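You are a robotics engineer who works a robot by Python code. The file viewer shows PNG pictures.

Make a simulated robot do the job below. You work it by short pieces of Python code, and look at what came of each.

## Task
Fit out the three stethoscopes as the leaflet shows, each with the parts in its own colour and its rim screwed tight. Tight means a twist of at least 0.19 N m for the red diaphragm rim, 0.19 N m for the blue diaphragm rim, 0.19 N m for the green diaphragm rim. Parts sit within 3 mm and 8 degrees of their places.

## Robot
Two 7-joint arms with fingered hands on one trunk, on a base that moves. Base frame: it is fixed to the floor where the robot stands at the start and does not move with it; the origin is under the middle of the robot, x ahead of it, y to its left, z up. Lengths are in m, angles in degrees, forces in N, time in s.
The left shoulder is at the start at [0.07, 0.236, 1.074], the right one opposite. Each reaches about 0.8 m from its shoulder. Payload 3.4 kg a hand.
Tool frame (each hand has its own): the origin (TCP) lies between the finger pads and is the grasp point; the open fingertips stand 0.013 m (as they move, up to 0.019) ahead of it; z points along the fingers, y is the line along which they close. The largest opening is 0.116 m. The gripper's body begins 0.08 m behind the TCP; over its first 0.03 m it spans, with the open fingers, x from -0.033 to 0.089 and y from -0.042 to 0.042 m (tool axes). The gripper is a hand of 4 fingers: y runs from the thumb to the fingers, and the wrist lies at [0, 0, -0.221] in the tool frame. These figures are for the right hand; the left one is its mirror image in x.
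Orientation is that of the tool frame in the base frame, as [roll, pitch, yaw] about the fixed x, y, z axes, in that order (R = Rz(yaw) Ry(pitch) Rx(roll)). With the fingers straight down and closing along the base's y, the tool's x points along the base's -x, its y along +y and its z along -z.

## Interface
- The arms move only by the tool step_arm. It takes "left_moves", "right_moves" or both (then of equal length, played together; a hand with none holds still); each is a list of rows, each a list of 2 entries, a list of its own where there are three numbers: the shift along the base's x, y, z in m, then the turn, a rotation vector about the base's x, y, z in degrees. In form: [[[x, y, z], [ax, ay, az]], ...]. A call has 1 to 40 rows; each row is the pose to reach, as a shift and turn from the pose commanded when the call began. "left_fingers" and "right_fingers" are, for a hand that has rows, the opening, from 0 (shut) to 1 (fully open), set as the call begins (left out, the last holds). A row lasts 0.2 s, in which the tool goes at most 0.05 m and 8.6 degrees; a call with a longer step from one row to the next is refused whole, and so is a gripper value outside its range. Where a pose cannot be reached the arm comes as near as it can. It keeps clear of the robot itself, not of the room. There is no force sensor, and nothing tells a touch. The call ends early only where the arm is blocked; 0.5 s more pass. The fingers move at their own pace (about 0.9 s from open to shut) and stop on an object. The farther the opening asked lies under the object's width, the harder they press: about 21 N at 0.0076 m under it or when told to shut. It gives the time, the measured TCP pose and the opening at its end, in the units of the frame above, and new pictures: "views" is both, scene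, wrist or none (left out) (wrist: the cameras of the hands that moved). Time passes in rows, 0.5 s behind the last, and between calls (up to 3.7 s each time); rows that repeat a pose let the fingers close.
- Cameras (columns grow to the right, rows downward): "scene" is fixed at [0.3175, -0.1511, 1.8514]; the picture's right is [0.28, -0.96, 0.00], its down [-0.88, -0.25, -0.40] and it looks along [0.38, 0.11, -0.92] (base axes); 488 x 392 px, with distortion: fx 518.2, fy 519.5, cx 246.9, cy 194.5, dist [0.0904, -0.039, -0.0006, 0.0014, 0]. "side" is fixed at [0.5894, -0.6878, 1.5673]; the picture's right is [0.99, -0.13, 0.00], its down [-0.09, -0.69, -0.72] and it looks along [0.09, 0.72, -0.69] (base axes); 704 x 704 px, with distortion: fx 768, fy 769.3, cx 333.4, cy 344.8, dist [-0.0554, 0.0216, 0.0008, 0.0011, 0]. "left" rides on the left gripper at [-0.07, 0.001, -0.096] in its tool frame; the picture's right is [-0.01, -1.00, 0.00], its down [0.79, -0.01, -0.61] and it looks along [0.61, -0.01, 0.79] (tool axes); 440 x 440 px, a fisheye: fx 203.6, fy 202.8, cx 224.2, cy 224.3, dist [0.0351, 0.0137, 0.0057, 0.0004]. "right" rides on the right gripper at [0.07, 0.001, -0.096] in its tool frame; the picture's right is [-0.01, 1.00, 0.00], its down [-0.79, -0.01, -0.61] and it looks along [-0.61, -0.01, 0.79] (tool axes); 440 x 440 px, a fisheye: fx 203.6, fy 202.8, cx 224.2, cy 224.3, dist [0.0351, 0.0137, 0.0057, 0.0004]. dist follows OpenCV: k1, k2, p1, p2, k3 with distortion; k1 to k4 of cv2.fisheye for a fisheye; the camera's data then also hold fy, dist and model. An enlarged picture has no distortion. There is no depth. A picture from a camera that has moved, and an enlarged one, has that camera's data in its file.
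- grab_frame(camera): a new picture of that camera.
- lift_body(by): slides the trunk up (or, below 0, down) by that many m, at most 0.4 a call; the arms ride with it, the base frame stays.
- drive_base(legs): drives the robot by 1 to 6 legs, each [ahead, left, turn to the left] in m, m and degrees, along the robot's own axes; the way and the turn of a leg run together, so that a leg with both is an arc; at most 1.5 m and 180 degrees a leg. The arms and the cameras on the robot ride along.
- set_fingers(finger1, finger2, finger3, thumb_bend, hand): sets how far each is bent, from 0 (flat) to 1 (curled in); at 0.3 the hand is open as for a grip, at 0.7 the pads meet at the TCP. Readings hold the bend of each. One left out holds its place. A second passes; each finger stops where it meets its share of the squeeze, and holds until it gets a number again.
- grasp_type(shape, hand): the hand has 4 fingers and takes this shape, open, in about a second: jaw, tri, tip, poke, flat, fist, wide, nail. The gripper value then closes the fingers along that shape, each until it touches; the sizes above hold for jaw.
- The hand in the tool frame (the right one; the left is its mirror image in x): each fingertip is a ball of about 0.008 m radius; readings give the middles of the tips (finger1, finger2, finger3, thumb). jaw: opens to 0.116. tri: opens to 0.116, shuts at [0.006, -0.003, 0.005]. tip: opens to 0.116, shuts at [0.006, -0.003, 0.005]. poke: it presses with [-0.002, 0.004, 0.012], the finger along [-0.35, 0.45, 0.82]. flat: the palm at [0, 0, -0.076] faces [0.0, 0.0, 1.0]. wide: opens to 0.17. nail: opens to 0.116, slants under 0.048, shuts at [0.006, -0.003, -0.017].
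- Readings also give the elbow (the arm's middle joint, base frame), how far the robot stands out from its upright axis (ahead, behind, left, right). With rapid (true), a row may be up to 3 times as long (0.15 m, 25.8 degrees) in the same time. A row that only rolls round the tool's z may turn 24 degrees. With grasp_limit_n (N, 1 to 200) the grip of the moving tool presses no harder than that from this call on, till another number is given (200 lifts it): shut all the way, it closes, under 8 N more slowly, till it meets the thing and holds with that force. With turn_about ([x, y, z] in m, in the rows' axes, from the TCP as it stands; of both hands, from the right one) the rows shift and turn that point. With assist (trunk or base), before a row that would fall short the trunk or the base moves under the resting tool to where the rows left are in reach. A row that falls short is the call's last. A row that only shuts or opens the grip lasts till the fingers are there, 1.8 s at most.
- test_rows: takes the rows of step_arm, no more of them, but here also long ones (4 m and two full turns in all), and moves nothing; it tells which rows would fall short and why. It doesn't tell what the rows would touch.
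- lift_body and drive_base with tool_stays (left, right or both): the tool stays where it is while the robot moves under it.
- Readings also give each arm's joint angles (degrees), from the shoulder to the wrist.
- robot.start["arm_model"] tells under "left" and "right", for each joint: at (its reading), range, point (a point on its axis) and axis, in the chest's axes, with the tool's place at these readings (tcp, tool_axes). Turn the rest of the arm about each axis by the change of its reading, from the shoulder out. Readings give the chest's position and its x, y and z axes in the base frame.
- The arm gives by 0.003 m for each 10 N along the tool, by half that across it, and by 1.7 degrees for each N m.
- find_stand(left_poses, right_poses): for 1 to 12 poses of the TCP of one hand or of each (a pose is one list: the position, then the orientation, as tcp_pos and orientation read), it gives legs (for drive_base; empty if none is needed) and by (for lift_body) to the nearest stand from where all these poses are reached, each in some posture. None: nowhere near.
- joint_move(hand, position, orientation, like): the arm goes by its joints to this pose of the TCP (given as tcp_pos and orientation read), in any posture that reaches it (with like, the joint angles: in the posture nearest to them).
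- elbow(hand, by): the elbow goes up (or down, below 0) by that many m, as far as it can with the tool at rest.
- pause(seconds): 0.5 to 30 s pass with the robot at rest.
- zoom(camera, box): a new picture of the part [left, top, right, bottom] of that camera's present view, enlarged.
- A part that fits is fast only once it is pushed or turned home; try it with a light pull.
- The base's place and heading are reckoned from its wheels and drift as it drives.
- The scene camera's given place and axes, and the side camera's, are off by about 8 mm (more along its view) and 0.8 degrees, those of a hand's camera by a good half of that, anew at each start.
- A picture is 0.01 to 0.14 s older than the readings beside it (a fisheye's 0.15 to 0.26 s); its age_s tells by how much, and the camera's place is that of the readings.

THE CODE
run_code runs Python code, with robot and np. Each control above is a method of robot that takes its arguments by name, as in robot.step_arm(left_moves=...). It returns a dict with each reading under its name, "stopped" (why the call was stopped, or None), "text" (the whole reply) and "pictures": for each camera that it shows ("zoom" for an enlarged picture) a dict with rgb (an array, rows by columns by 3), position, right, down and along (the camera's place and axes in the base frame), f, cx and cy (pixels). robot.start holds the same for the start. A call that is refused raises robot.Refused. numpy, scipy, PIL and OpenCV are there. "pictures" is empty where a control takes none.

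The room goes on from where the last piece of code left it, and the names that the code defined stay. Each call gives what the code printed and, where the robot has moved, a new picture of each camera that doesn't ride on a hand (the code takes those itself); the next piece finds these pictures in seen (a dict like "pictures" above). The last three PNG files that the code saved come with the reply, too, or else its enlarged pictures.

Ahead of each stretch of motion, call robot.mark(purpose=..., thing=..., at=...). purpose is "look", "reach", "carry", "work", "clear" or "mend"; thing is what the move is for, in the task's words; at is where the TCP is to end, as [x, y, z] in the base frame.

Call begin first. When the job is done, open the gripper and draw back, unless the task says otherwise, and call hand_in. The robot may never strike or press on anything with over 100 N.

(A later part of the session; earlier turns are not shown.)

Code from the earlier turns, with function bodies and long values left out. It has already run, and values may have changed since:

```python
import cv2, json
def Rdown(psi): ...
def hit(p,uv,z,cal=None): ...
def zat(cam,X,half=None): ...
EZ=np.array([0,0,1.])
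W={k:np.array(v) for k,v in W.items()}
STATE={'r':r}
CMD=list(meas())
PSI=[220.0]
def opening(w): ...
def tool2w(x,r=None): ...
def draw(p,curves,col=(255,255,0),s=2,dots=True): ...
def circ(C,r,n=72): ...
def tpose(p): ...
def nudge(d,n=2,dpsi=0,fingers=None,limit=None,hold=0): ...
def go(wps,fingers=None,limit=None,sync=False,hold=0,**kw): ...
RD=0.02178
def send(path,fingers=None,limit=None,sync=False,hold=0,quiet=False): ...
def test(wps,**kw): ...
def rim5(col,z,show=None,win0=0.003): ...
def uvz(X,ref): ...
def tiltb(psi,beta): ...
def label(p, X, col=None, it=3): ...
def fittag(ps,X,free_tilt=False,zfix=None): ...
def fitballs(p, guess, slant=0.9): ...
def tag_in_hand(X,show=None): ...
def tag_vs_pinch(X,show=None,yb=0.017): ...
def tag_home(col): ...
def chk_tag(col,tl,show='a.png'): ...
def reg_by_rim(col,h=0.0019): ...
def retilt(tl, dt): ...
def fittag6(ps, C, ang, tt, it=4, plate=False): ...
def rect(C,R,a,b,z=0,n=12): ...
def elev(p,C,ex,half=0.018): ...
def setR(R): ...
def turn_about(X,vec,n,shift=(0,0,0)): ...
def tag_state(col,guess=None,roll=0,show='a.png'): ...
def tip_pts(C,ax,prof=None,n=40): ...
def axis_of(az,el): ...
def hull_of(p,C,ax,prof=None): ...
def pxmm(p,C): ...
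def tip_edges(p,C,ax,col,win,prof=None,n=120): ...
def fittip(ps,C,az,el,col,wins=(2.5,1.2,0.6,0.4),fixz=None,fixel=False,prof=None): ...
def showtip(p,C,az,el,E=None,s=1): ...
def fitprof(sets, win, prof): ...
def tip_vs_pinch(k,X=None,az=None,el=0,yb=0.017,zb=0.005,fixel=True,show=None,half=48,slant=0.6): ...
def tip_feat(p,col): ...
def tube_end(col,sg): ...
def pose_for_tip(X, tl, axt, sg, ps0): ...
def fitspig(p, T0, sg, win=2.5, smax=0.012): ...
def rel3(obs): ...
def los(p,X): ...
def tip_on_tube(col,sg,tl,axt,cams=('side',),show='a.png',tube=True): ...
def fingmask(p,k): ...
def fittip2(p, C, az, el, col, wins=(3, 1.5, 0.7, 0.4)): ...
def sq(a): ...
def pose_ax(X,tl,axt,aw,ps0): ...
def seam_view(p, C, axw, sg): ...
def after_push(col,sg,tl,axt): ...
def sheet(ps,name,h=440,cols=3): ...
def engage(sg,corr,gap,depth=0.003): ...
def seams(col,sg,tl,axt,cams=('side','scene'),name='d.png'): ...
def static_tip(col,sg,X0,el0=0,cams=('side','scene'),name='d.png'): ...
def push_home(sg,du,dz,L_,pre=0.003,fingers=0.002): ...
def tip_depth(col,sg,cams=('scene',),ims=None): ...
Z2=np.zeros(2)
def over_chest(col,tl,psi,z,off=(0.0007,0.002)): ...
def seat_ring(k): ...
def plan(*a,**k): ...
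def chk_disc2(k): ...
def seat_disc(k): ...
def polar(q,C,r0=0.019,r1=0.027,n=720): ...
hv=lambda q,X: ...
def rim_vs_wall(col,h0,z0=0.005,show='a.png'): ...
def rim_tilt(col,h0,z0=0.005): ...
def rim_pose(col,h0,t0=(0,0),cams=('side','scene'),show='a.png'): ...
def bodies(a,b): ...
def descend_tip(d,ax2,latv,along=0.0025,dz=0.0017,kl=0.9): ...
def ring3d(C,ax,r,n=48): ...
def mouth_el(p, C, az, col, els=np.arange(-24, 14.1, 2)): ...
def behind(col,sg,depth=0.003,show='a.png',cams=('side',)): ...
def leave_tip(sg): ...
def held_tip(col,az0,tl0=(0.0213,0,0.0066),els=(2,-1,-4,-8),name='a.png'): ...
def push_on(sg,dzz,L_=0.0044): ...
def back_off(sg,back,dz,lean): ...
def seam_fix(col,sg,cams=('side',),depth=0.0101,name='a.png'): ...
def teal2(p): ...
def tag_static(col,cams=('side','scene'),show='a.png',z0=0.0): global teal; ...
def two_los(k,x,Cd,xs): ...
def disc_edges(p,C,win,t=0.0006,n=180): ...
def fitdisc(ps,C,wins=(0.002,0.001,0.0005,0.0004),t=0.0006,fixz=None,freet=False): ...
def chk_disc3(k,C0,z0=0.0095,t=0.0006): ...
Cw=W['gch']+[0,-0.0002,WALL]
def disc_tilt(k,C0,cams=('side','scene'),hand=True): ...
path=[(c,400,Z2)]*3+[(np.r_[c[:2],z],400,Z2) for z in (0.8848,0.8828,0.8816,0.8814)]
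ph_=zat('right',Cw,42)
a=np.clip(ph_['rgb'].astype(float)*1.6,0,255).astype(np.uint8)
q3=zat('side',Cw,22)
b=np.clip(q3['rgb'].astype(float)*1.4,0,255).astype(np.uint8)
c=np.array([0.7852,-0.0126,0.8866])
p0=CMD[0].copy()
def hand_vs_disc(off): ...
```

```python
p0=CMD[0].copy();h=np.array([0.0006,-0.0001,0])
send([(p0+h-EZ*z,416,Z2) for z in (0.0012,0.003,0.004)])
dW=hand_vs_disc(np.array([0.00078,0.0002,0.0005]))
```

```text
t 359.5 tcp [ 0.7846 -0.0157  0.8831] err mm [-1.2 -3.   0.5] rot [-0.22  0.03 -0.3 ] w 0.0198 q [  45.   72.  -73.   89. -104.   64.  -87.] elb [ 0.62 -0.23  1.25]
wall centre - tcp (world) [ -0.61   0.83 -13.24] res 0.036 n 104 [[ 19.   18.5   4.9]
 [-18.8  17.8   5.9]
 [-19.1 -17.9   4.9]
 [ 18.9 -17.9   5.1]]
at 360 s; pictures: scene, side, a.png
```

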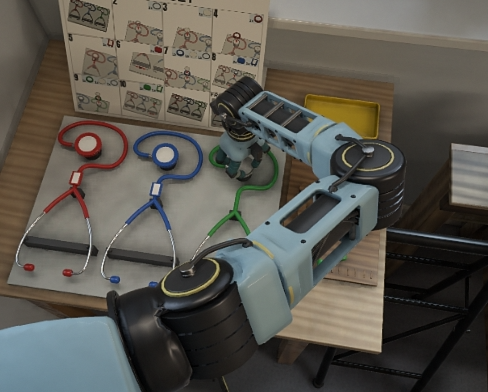

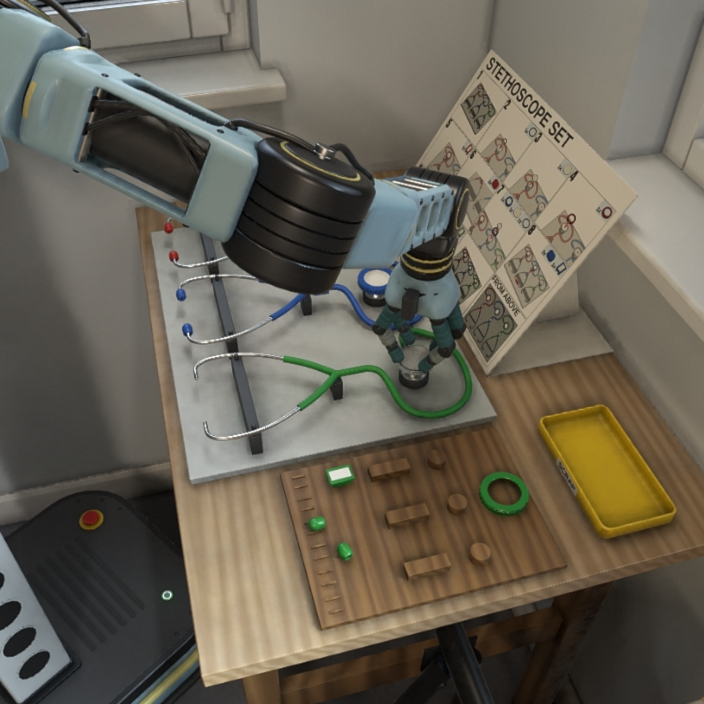

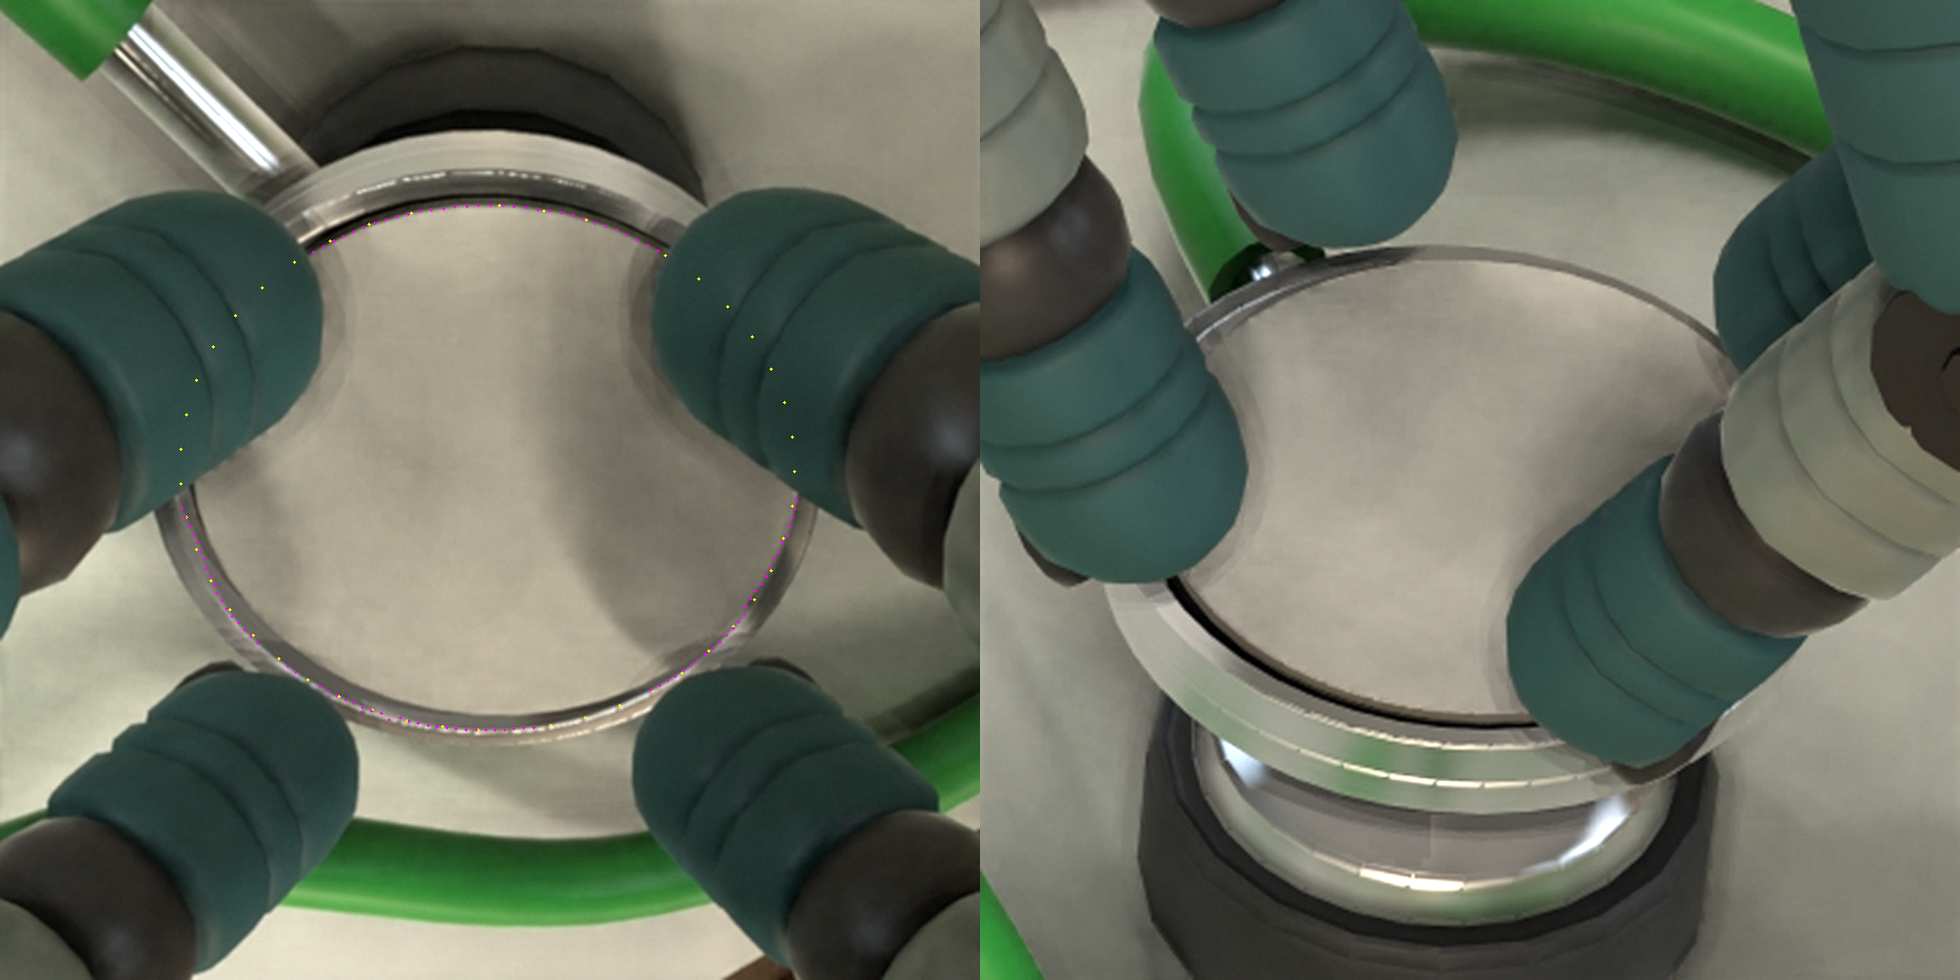

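```python
nudge([0,0.0003,0.0002],1,fingers=opening(0.011),limit=8,hold=2)
print(np.array(STATE['r']['right_fingertips'])*1000)
ph_=zat('right',tool2w([0,0,0.013])[0],50)
a=np.clip(ph_['rgb'].astype(float)*1.6,0,255).astype(np.uint8)
q3=zat('side',Cw,22);b=np.clip(q3['rgb'].astype(float)*1.4,0,255).astype(np.uint8)
x=disc_tilt('gch',Cw+[0.0002,0,0])
sheet([a,b],'b.png',980,2)
```

```text
t 360.6 tcp [ 0.7825 -0.0123  0.8806] err mm [-3.3  0.1 -2.2] rot [-0.17  0.11 -0.3 ] w 0.0153 q [  45.   71.  -73.   89. -104.   63.  -87.] elb [ 0.62 -0.23  1.25]
[[ 19.6   5.4   0.8]
 [-18.7   5.3   0.7]
 [-18.9  -6.8   1.2]
 [ 19.3 -14.8   3.7]]
disc top - wall top [-0.28  0.46 -0.33] tilt about x,y [ 0.19 -0.31] res 0.033
at 361 s; pictures: scene, side, a.png, b.png
```

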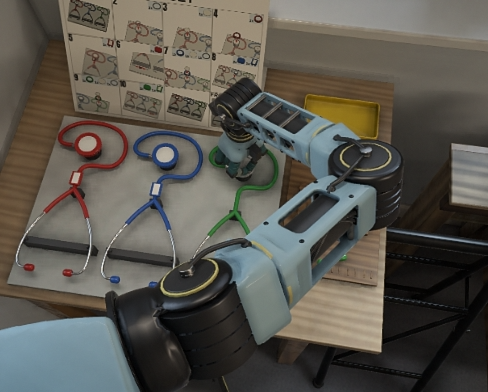

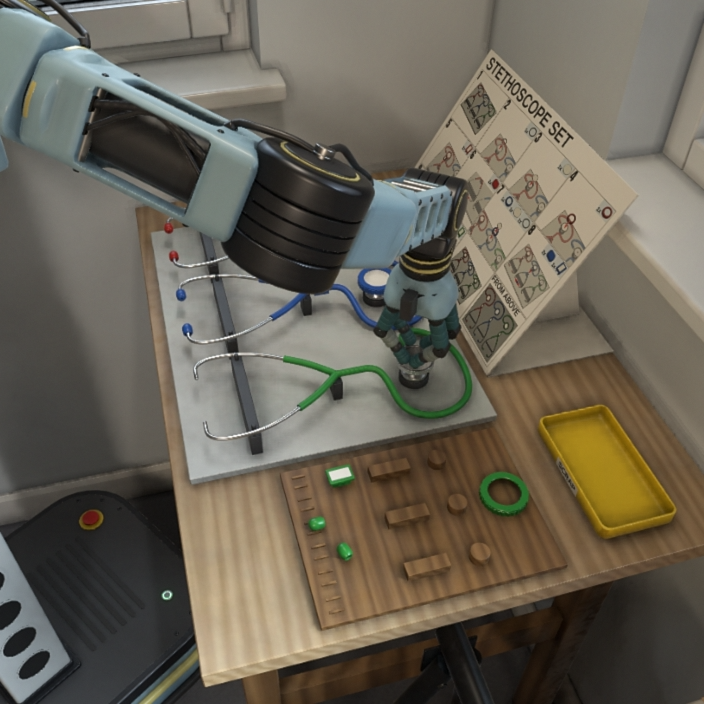

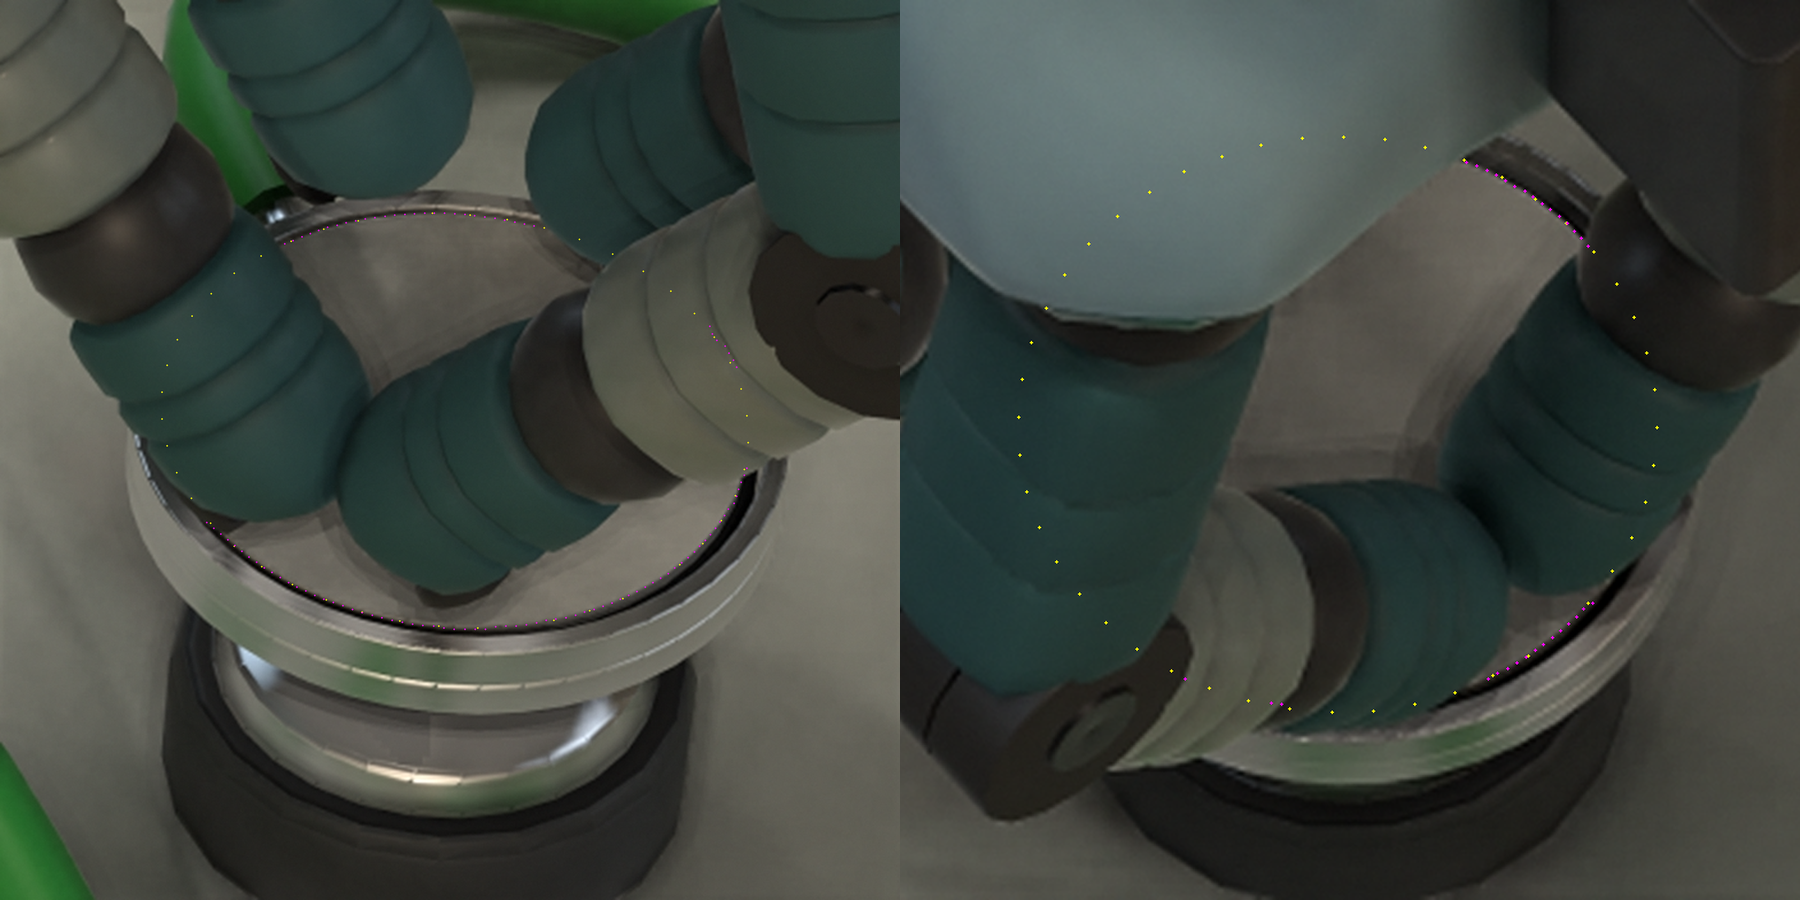

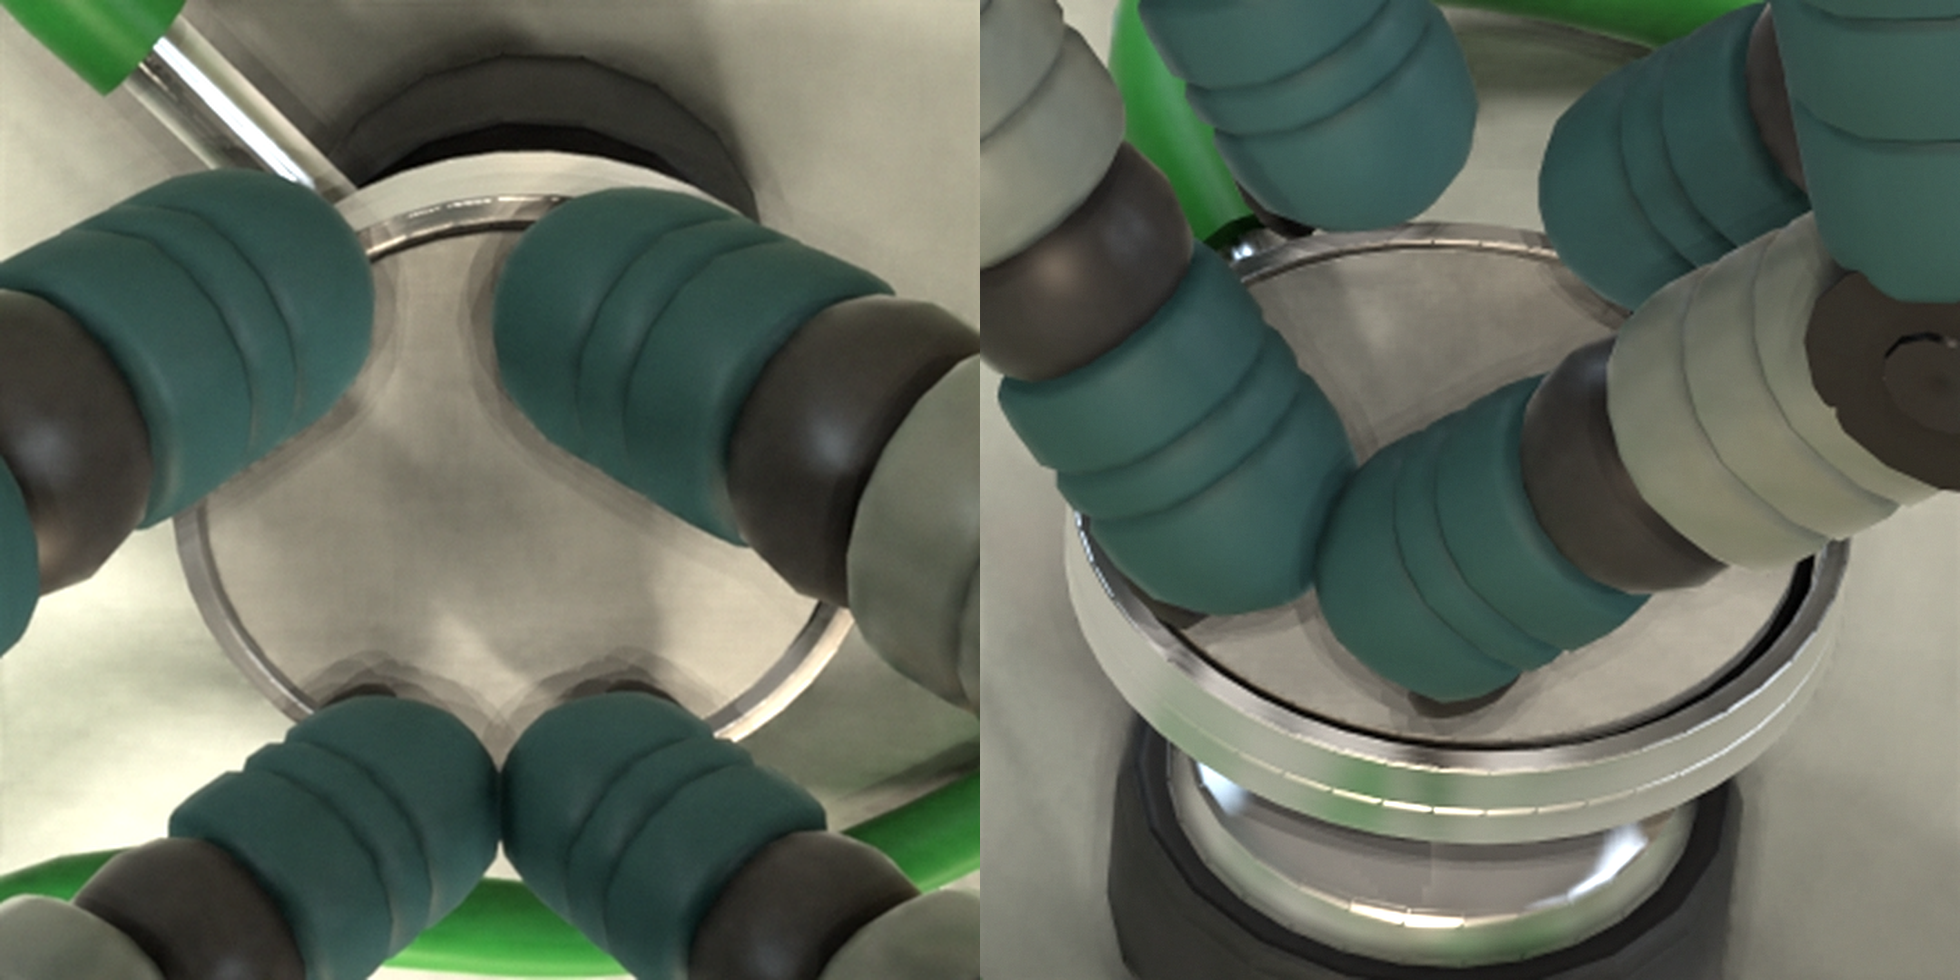

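```python
robot.mark(purpose="clear",thing="diaphragm for the green stethoscope",at=[float(v) for v in CMD[0]+[0,0,0.03]])
p0=CMD[0].copy()
send([(p0+EZ*0.003,PSI[0],Z2),(p0+EZ*0.011,PSI[0],Z2)],quiet=True,limit=1.5)
wg=(np.r_[W['grim'][:2]+[0.001,0.0014],0.8455],457.3,Z2)
robot.mark(purpose="reach",thing="green diaphragm rim",at=[float(wg[0][0]),float(wg[0][1]),0.842])
wps=[(np.r_[CMD[0][:2]+[0.002,-0.006],0.912],PSI[0]+2,Z2),(np.r_[wg[0][:2],0.905],457.3,Z2),wg]
if test(wps,vend=0.007):
    go(wps,fingers=opening(0.055),limit=5,vend=0.007)
    p,C2,tl,nt=rim5('g',0.007,'b.png');print(np.array(STATE['r']['right_fingertips'])*1000)
    x=disc_tilt('gch',Cw+[-0.0002,0.0003,-0.0003])
```

```text
12 every row is in reach
t 364.4 tcp [ 0.8483 -0.2118  0.8435] err mm [-1.7 -3.3 -2. ] rot [-0.09 -0.11 -0.1 ] w 0.0547 q [  35.   76.  -73.   57.  -79.   52. -171.] elb [ 0.61 -0.25  1.25]
rim tool [2.14 0.17 8.63] normal in tool (deg) [0.5 0.1] res 0.04
[[ 18.6  35.4   4.9]
 [-19.1  34.8   4.5]
 [-18.1 -34.6   4.8]
 [ 19.7 -35.    4.5]]
disc top - wall top [-0.32  0.32 -0.14] tilt about x,y [-0.17  0.13] res 0.020
at 364 s; pictures: scene, side, b.png, a.png
```

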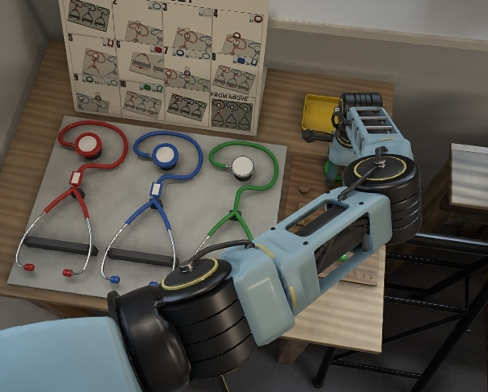

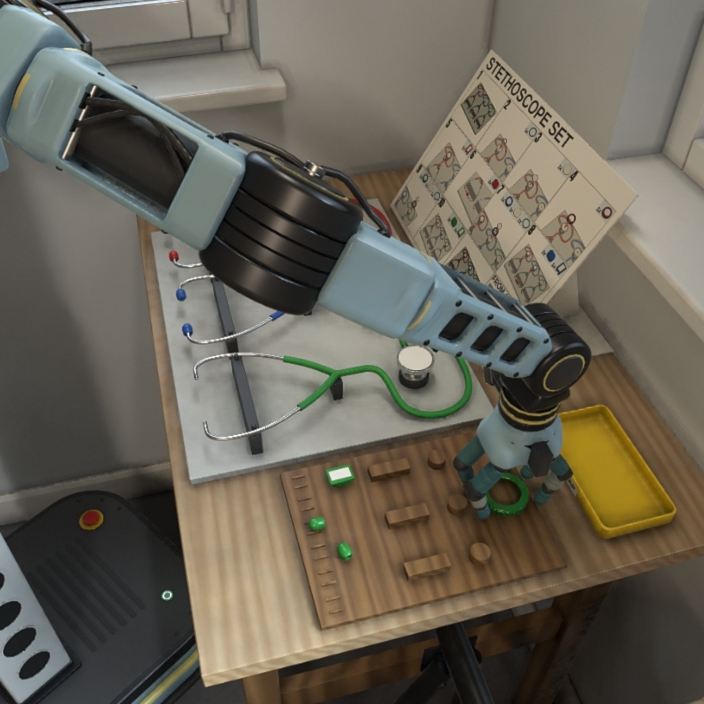

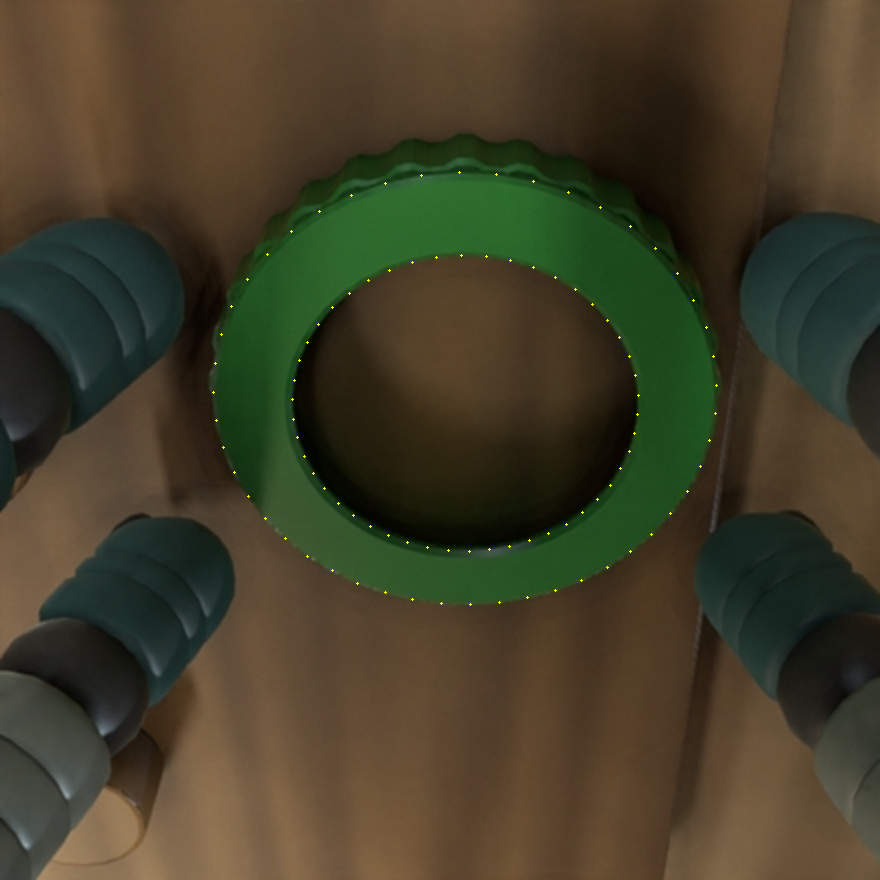

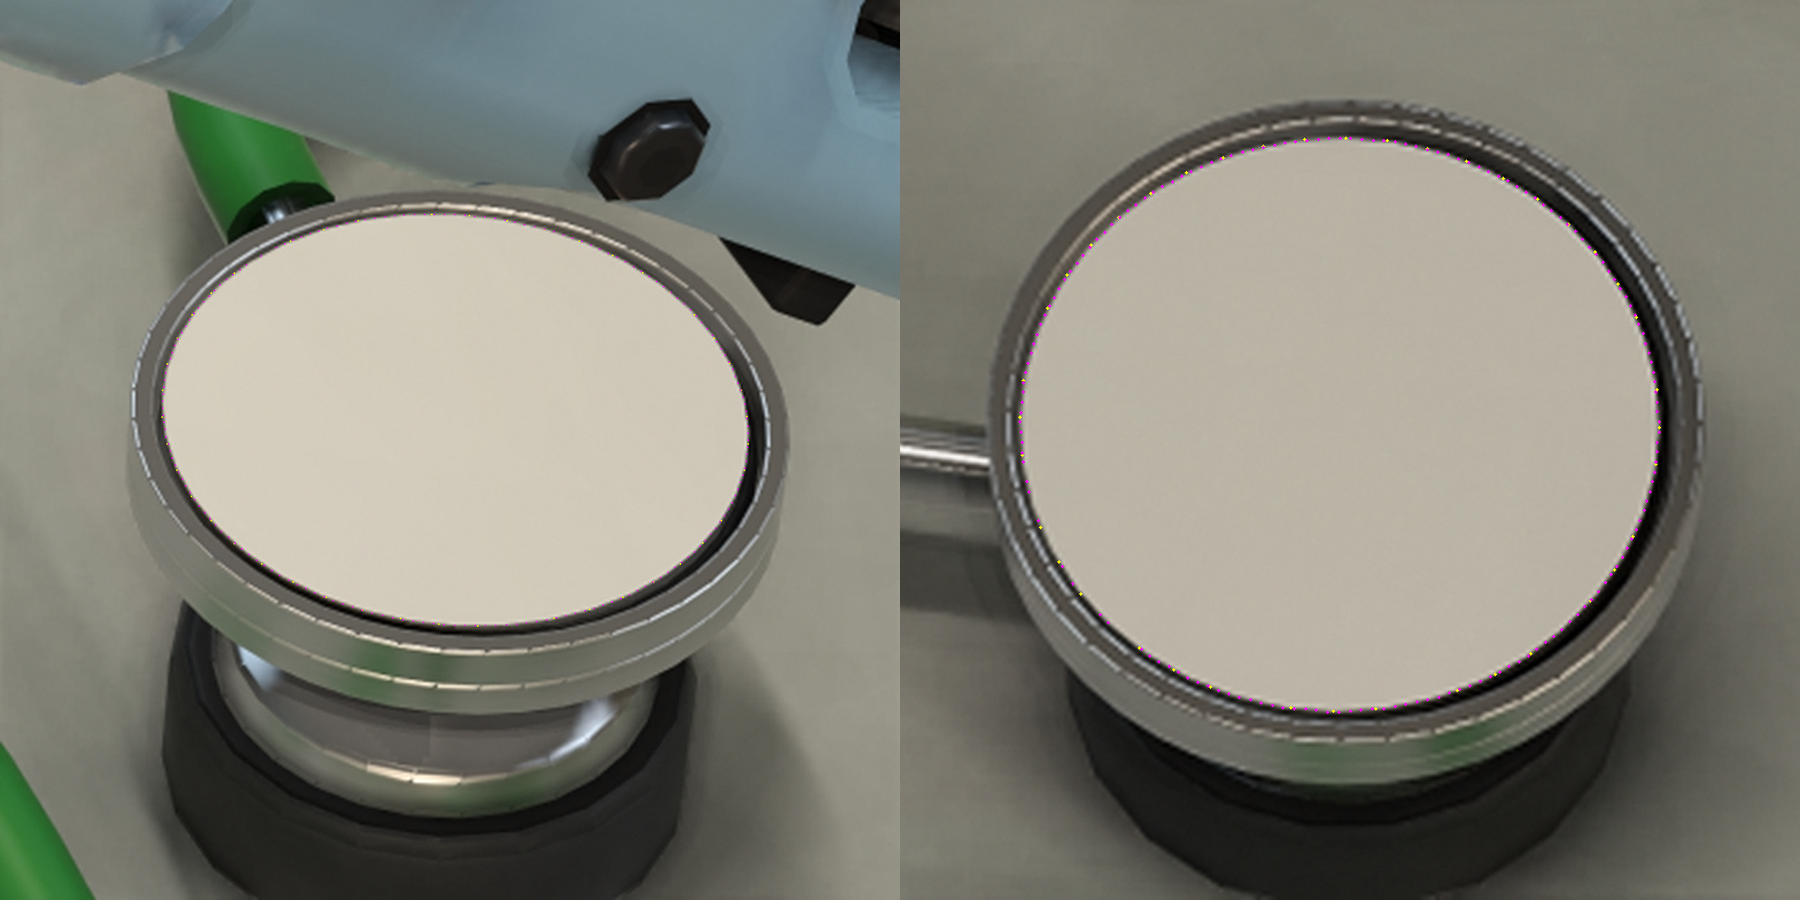

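```python
E_=hit(p,np.array([[765/2,200/2],[712/2,540/2]]),C2[2]-0.009);print(uvz(E_[0],C2),uvz(E_[1],C2))
dv=CMD[1]@np.array([0.002,0.0,0]);p0=CMD[0].copy()
send([(p0+dv-EZ*0.001,PSI[0]-1),(p0+dv-EZ*0.003,PSI[0]-2),(p0+dv-EZ*0.0042,PSI[0]-2)],fingers=opening(0.047))
p,C2,tl,nt=rim5('g',0.0045,'a.png');print(np.array(STATE['r']['right_fingertips'])*1000)
```

```text
[32.043  20.7604 -9.    ] [ 31.6318 -25.2958  -9.    ]
t 365.4 tcp [ 0.8488 -0.2091  0.842 ] err mm [-0.9 -2.6  0.7] rot [ 0.12 -0.19 -0.  ] w 0.0472 q [  35.   75.  -73.   57.  -79.   52. -169.] elb [ 0.61 -0.25  1.25]
rim tool [-0.52 -0.02  4.72] normal in tool (deg) [0.6 0.3] res 0.00
[[ 18.4  32.3   5.5]
 [-18.6  30.8   5.4]
 [-19.3 -31.3   4.7]
 [ 17.9 -30.9   4. ]]
at 365 s; pictures: scene, side, a.png
```

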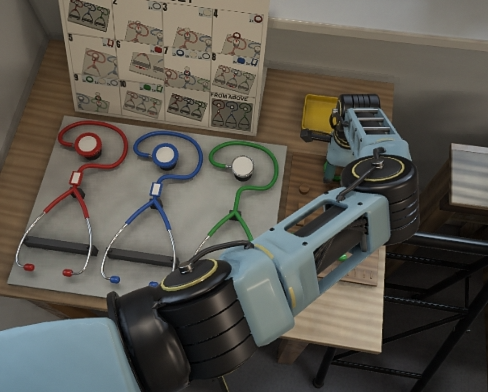

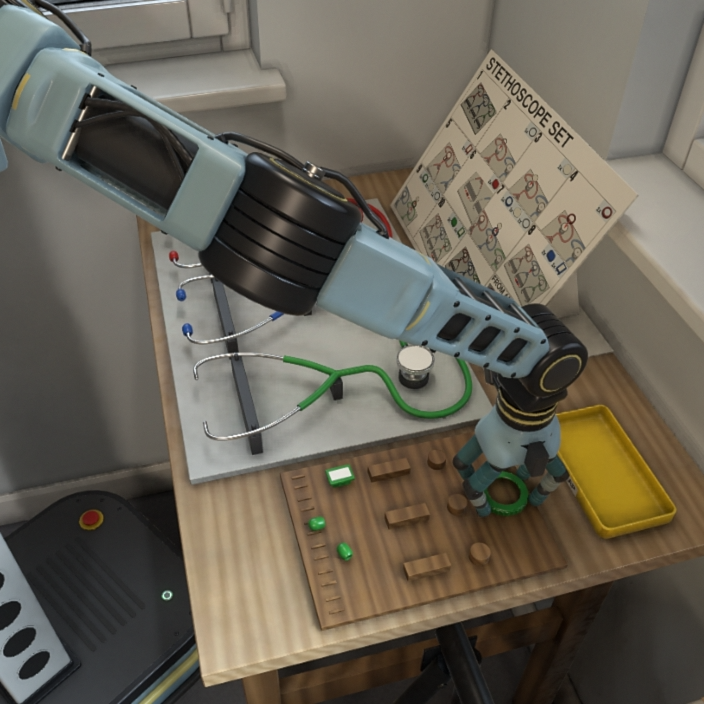

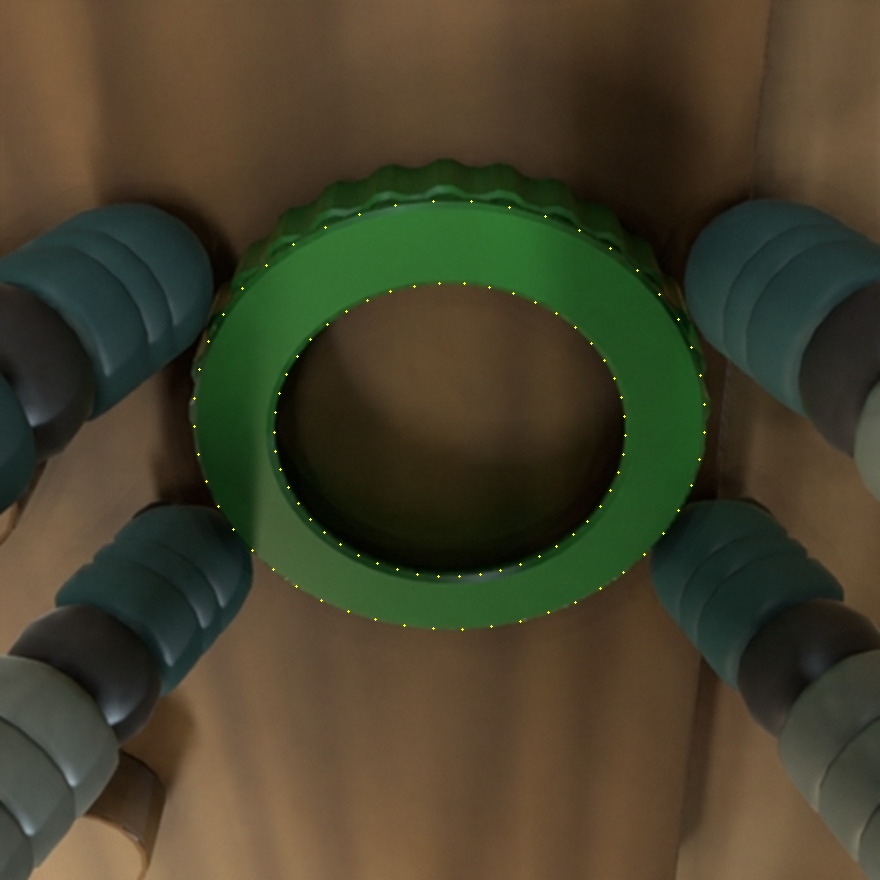

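```python
r=nudge(CMD[1]@np.array([-0.0003,-0.0002,0]),1,fingers=0.0,limit=3,hold=2)
p,C2,tl,nt=rim5('g',0.0045,'b.png');ft=np.array(r['right_fingertips'])*1000;print(ft)
if np.abs(ft[:,1]).max()<30.3 and abs(tl[1])<0.0012:
    robot.mark(purpose="carry",thing="green diaphragm rim",at=[float(v) for v in W['gch']+[0,0,0.012]])
    p0=CMD[0].copy();send([(p0+EZ*z,PSI[0]) for z in (0.002,0.0045,0.008,0.012,0.015)],limit=1.5)
    p,C2,tl,nt=rim5('g',0.0052,'a.png');print(C2,np.array(STATE['r']['right_fingertips'])*1000)
```

```text
t 366.4 tcp [ 0.849  -0.2087  0.8422] err mm [-0.5 -1.8  0.9] rot [-0.   0.  -0.1] w 0.0428 q [  35.   75.  -73.   57.  -79.   52. -169.] elb [ 0.61 -0.25  1.25]
rim tool [-0.71 -0.13  4.71] normal in tool (deg) [ 0.6 -0.1] res 0.01
[[ 18.9  29.    4.6]
 [-20.1  29.9   5.3]
 [-18.7 -30.1   5. ]
 [ 17.2 -29.1   4.5]]
t 367.8 tcp [ 0.8492 -0.2098  0.8531] err mm [-0.3 -2.9 -3.2] rot [ 0.02 -0.2  -0.2 ] w 0.0425 q [  35.   78.  -73.   60.  -80.   52. -168.] elb [ 0.6  -0.26  1.26]
rim tool [-0.66 -0.2   4.79] normal in tool (deg) [ 0.4 -0.7] res 0.00
[ 0.8495 -0.2104  0.8499] [[ 18.4  29.7   3.8]
 [-20.1  29.9   5.3]
 [-18.7 -30.1   5. ]
 [ 17.2 -29.1   4.5]]
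at 368 s; pictures: scene, side, b.png, a.png
```

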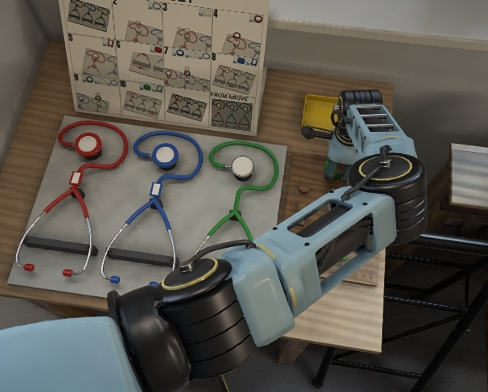

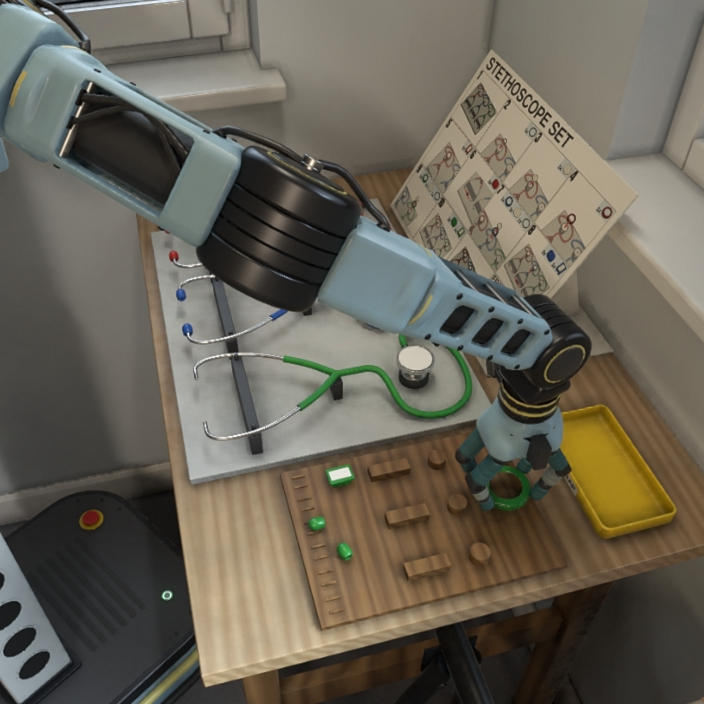

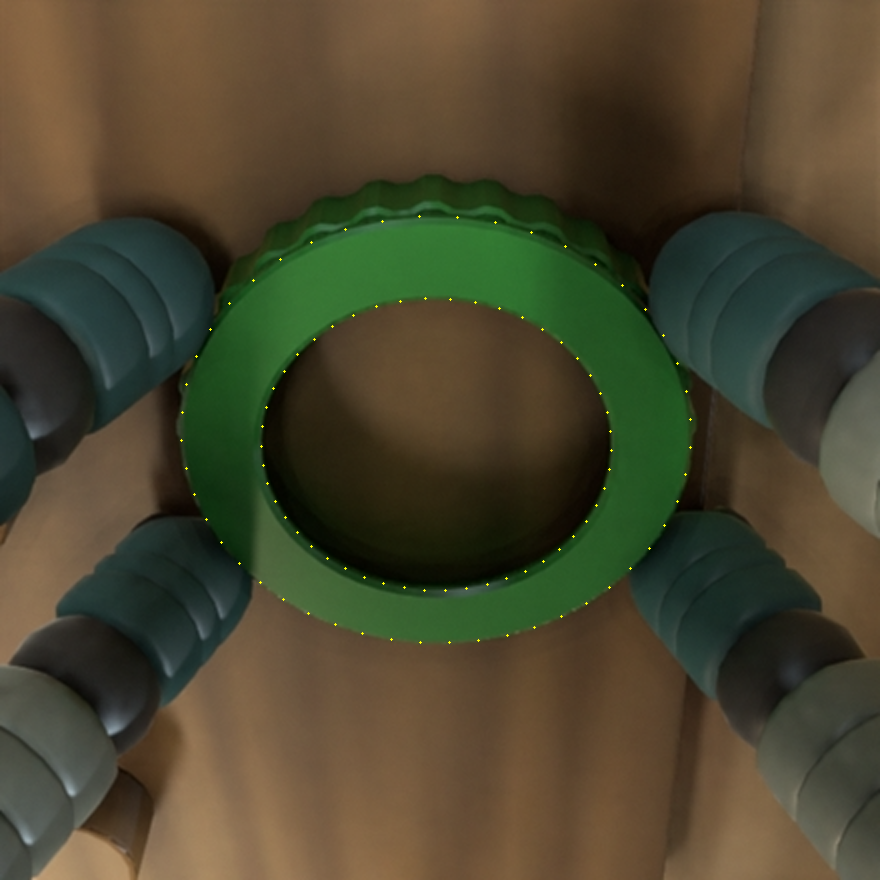

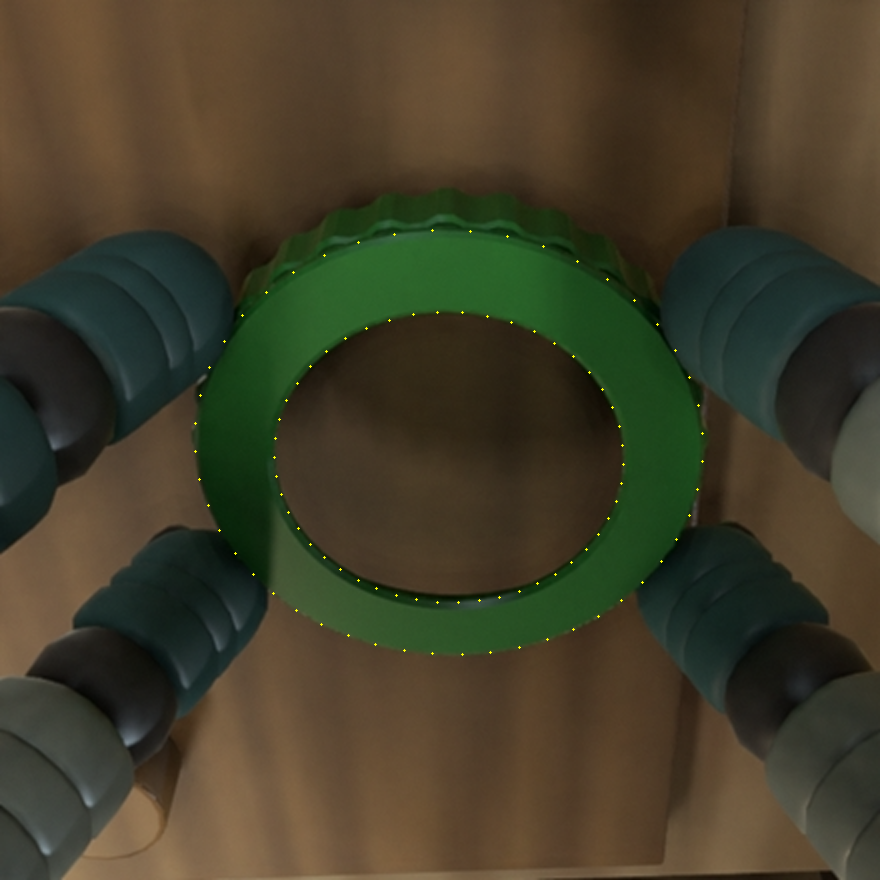

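```python
X=np.array([0.7852,-0.0130,0])-Rdown(484)@np.array([tl[0],tl[1],0]);X[2]=0.8868;wp=(X,484,Z2)
wps=[(np.r_[CMD[0][:2]+[-0.008,0.014],0.912],PSI[0],Z2),(np.r_[wp[0][:2],0.912],484,Z2),wp]
if test(wps,vend=0.006):
    go(wps,vend=0.006)
    x,tl=rim_vs_wall('g',0.0118)
    C5,t5=rim_pose('g',0.0118,show='b.png')
```

```text
11 every row is in reach
t 370.3 tcp [ 0.7858 -0.0147  0.8846] err mm [ 0.8 -2.4 -2.2] rot [ 0.28 -0.05 -0.3 ] w 0.0425 q [  46.   72.  -75.   90. -103.   63. -155.] elb [ 0.62 -0.23  1.25]
rim tool [-0.54 -0.34  5.07] normal in tool (deg) [ 0.6 -1.2] res 0.04
rim - wall top [ 0.61 -0.99 12.92] [0.22, 0.22]
rim - wall top [ 0.85 -0.79 12.44] tilt (about x,y) [1.2 0.1] res 0.05
at 370 s; pictures: scene, side, a.png, b.png
```

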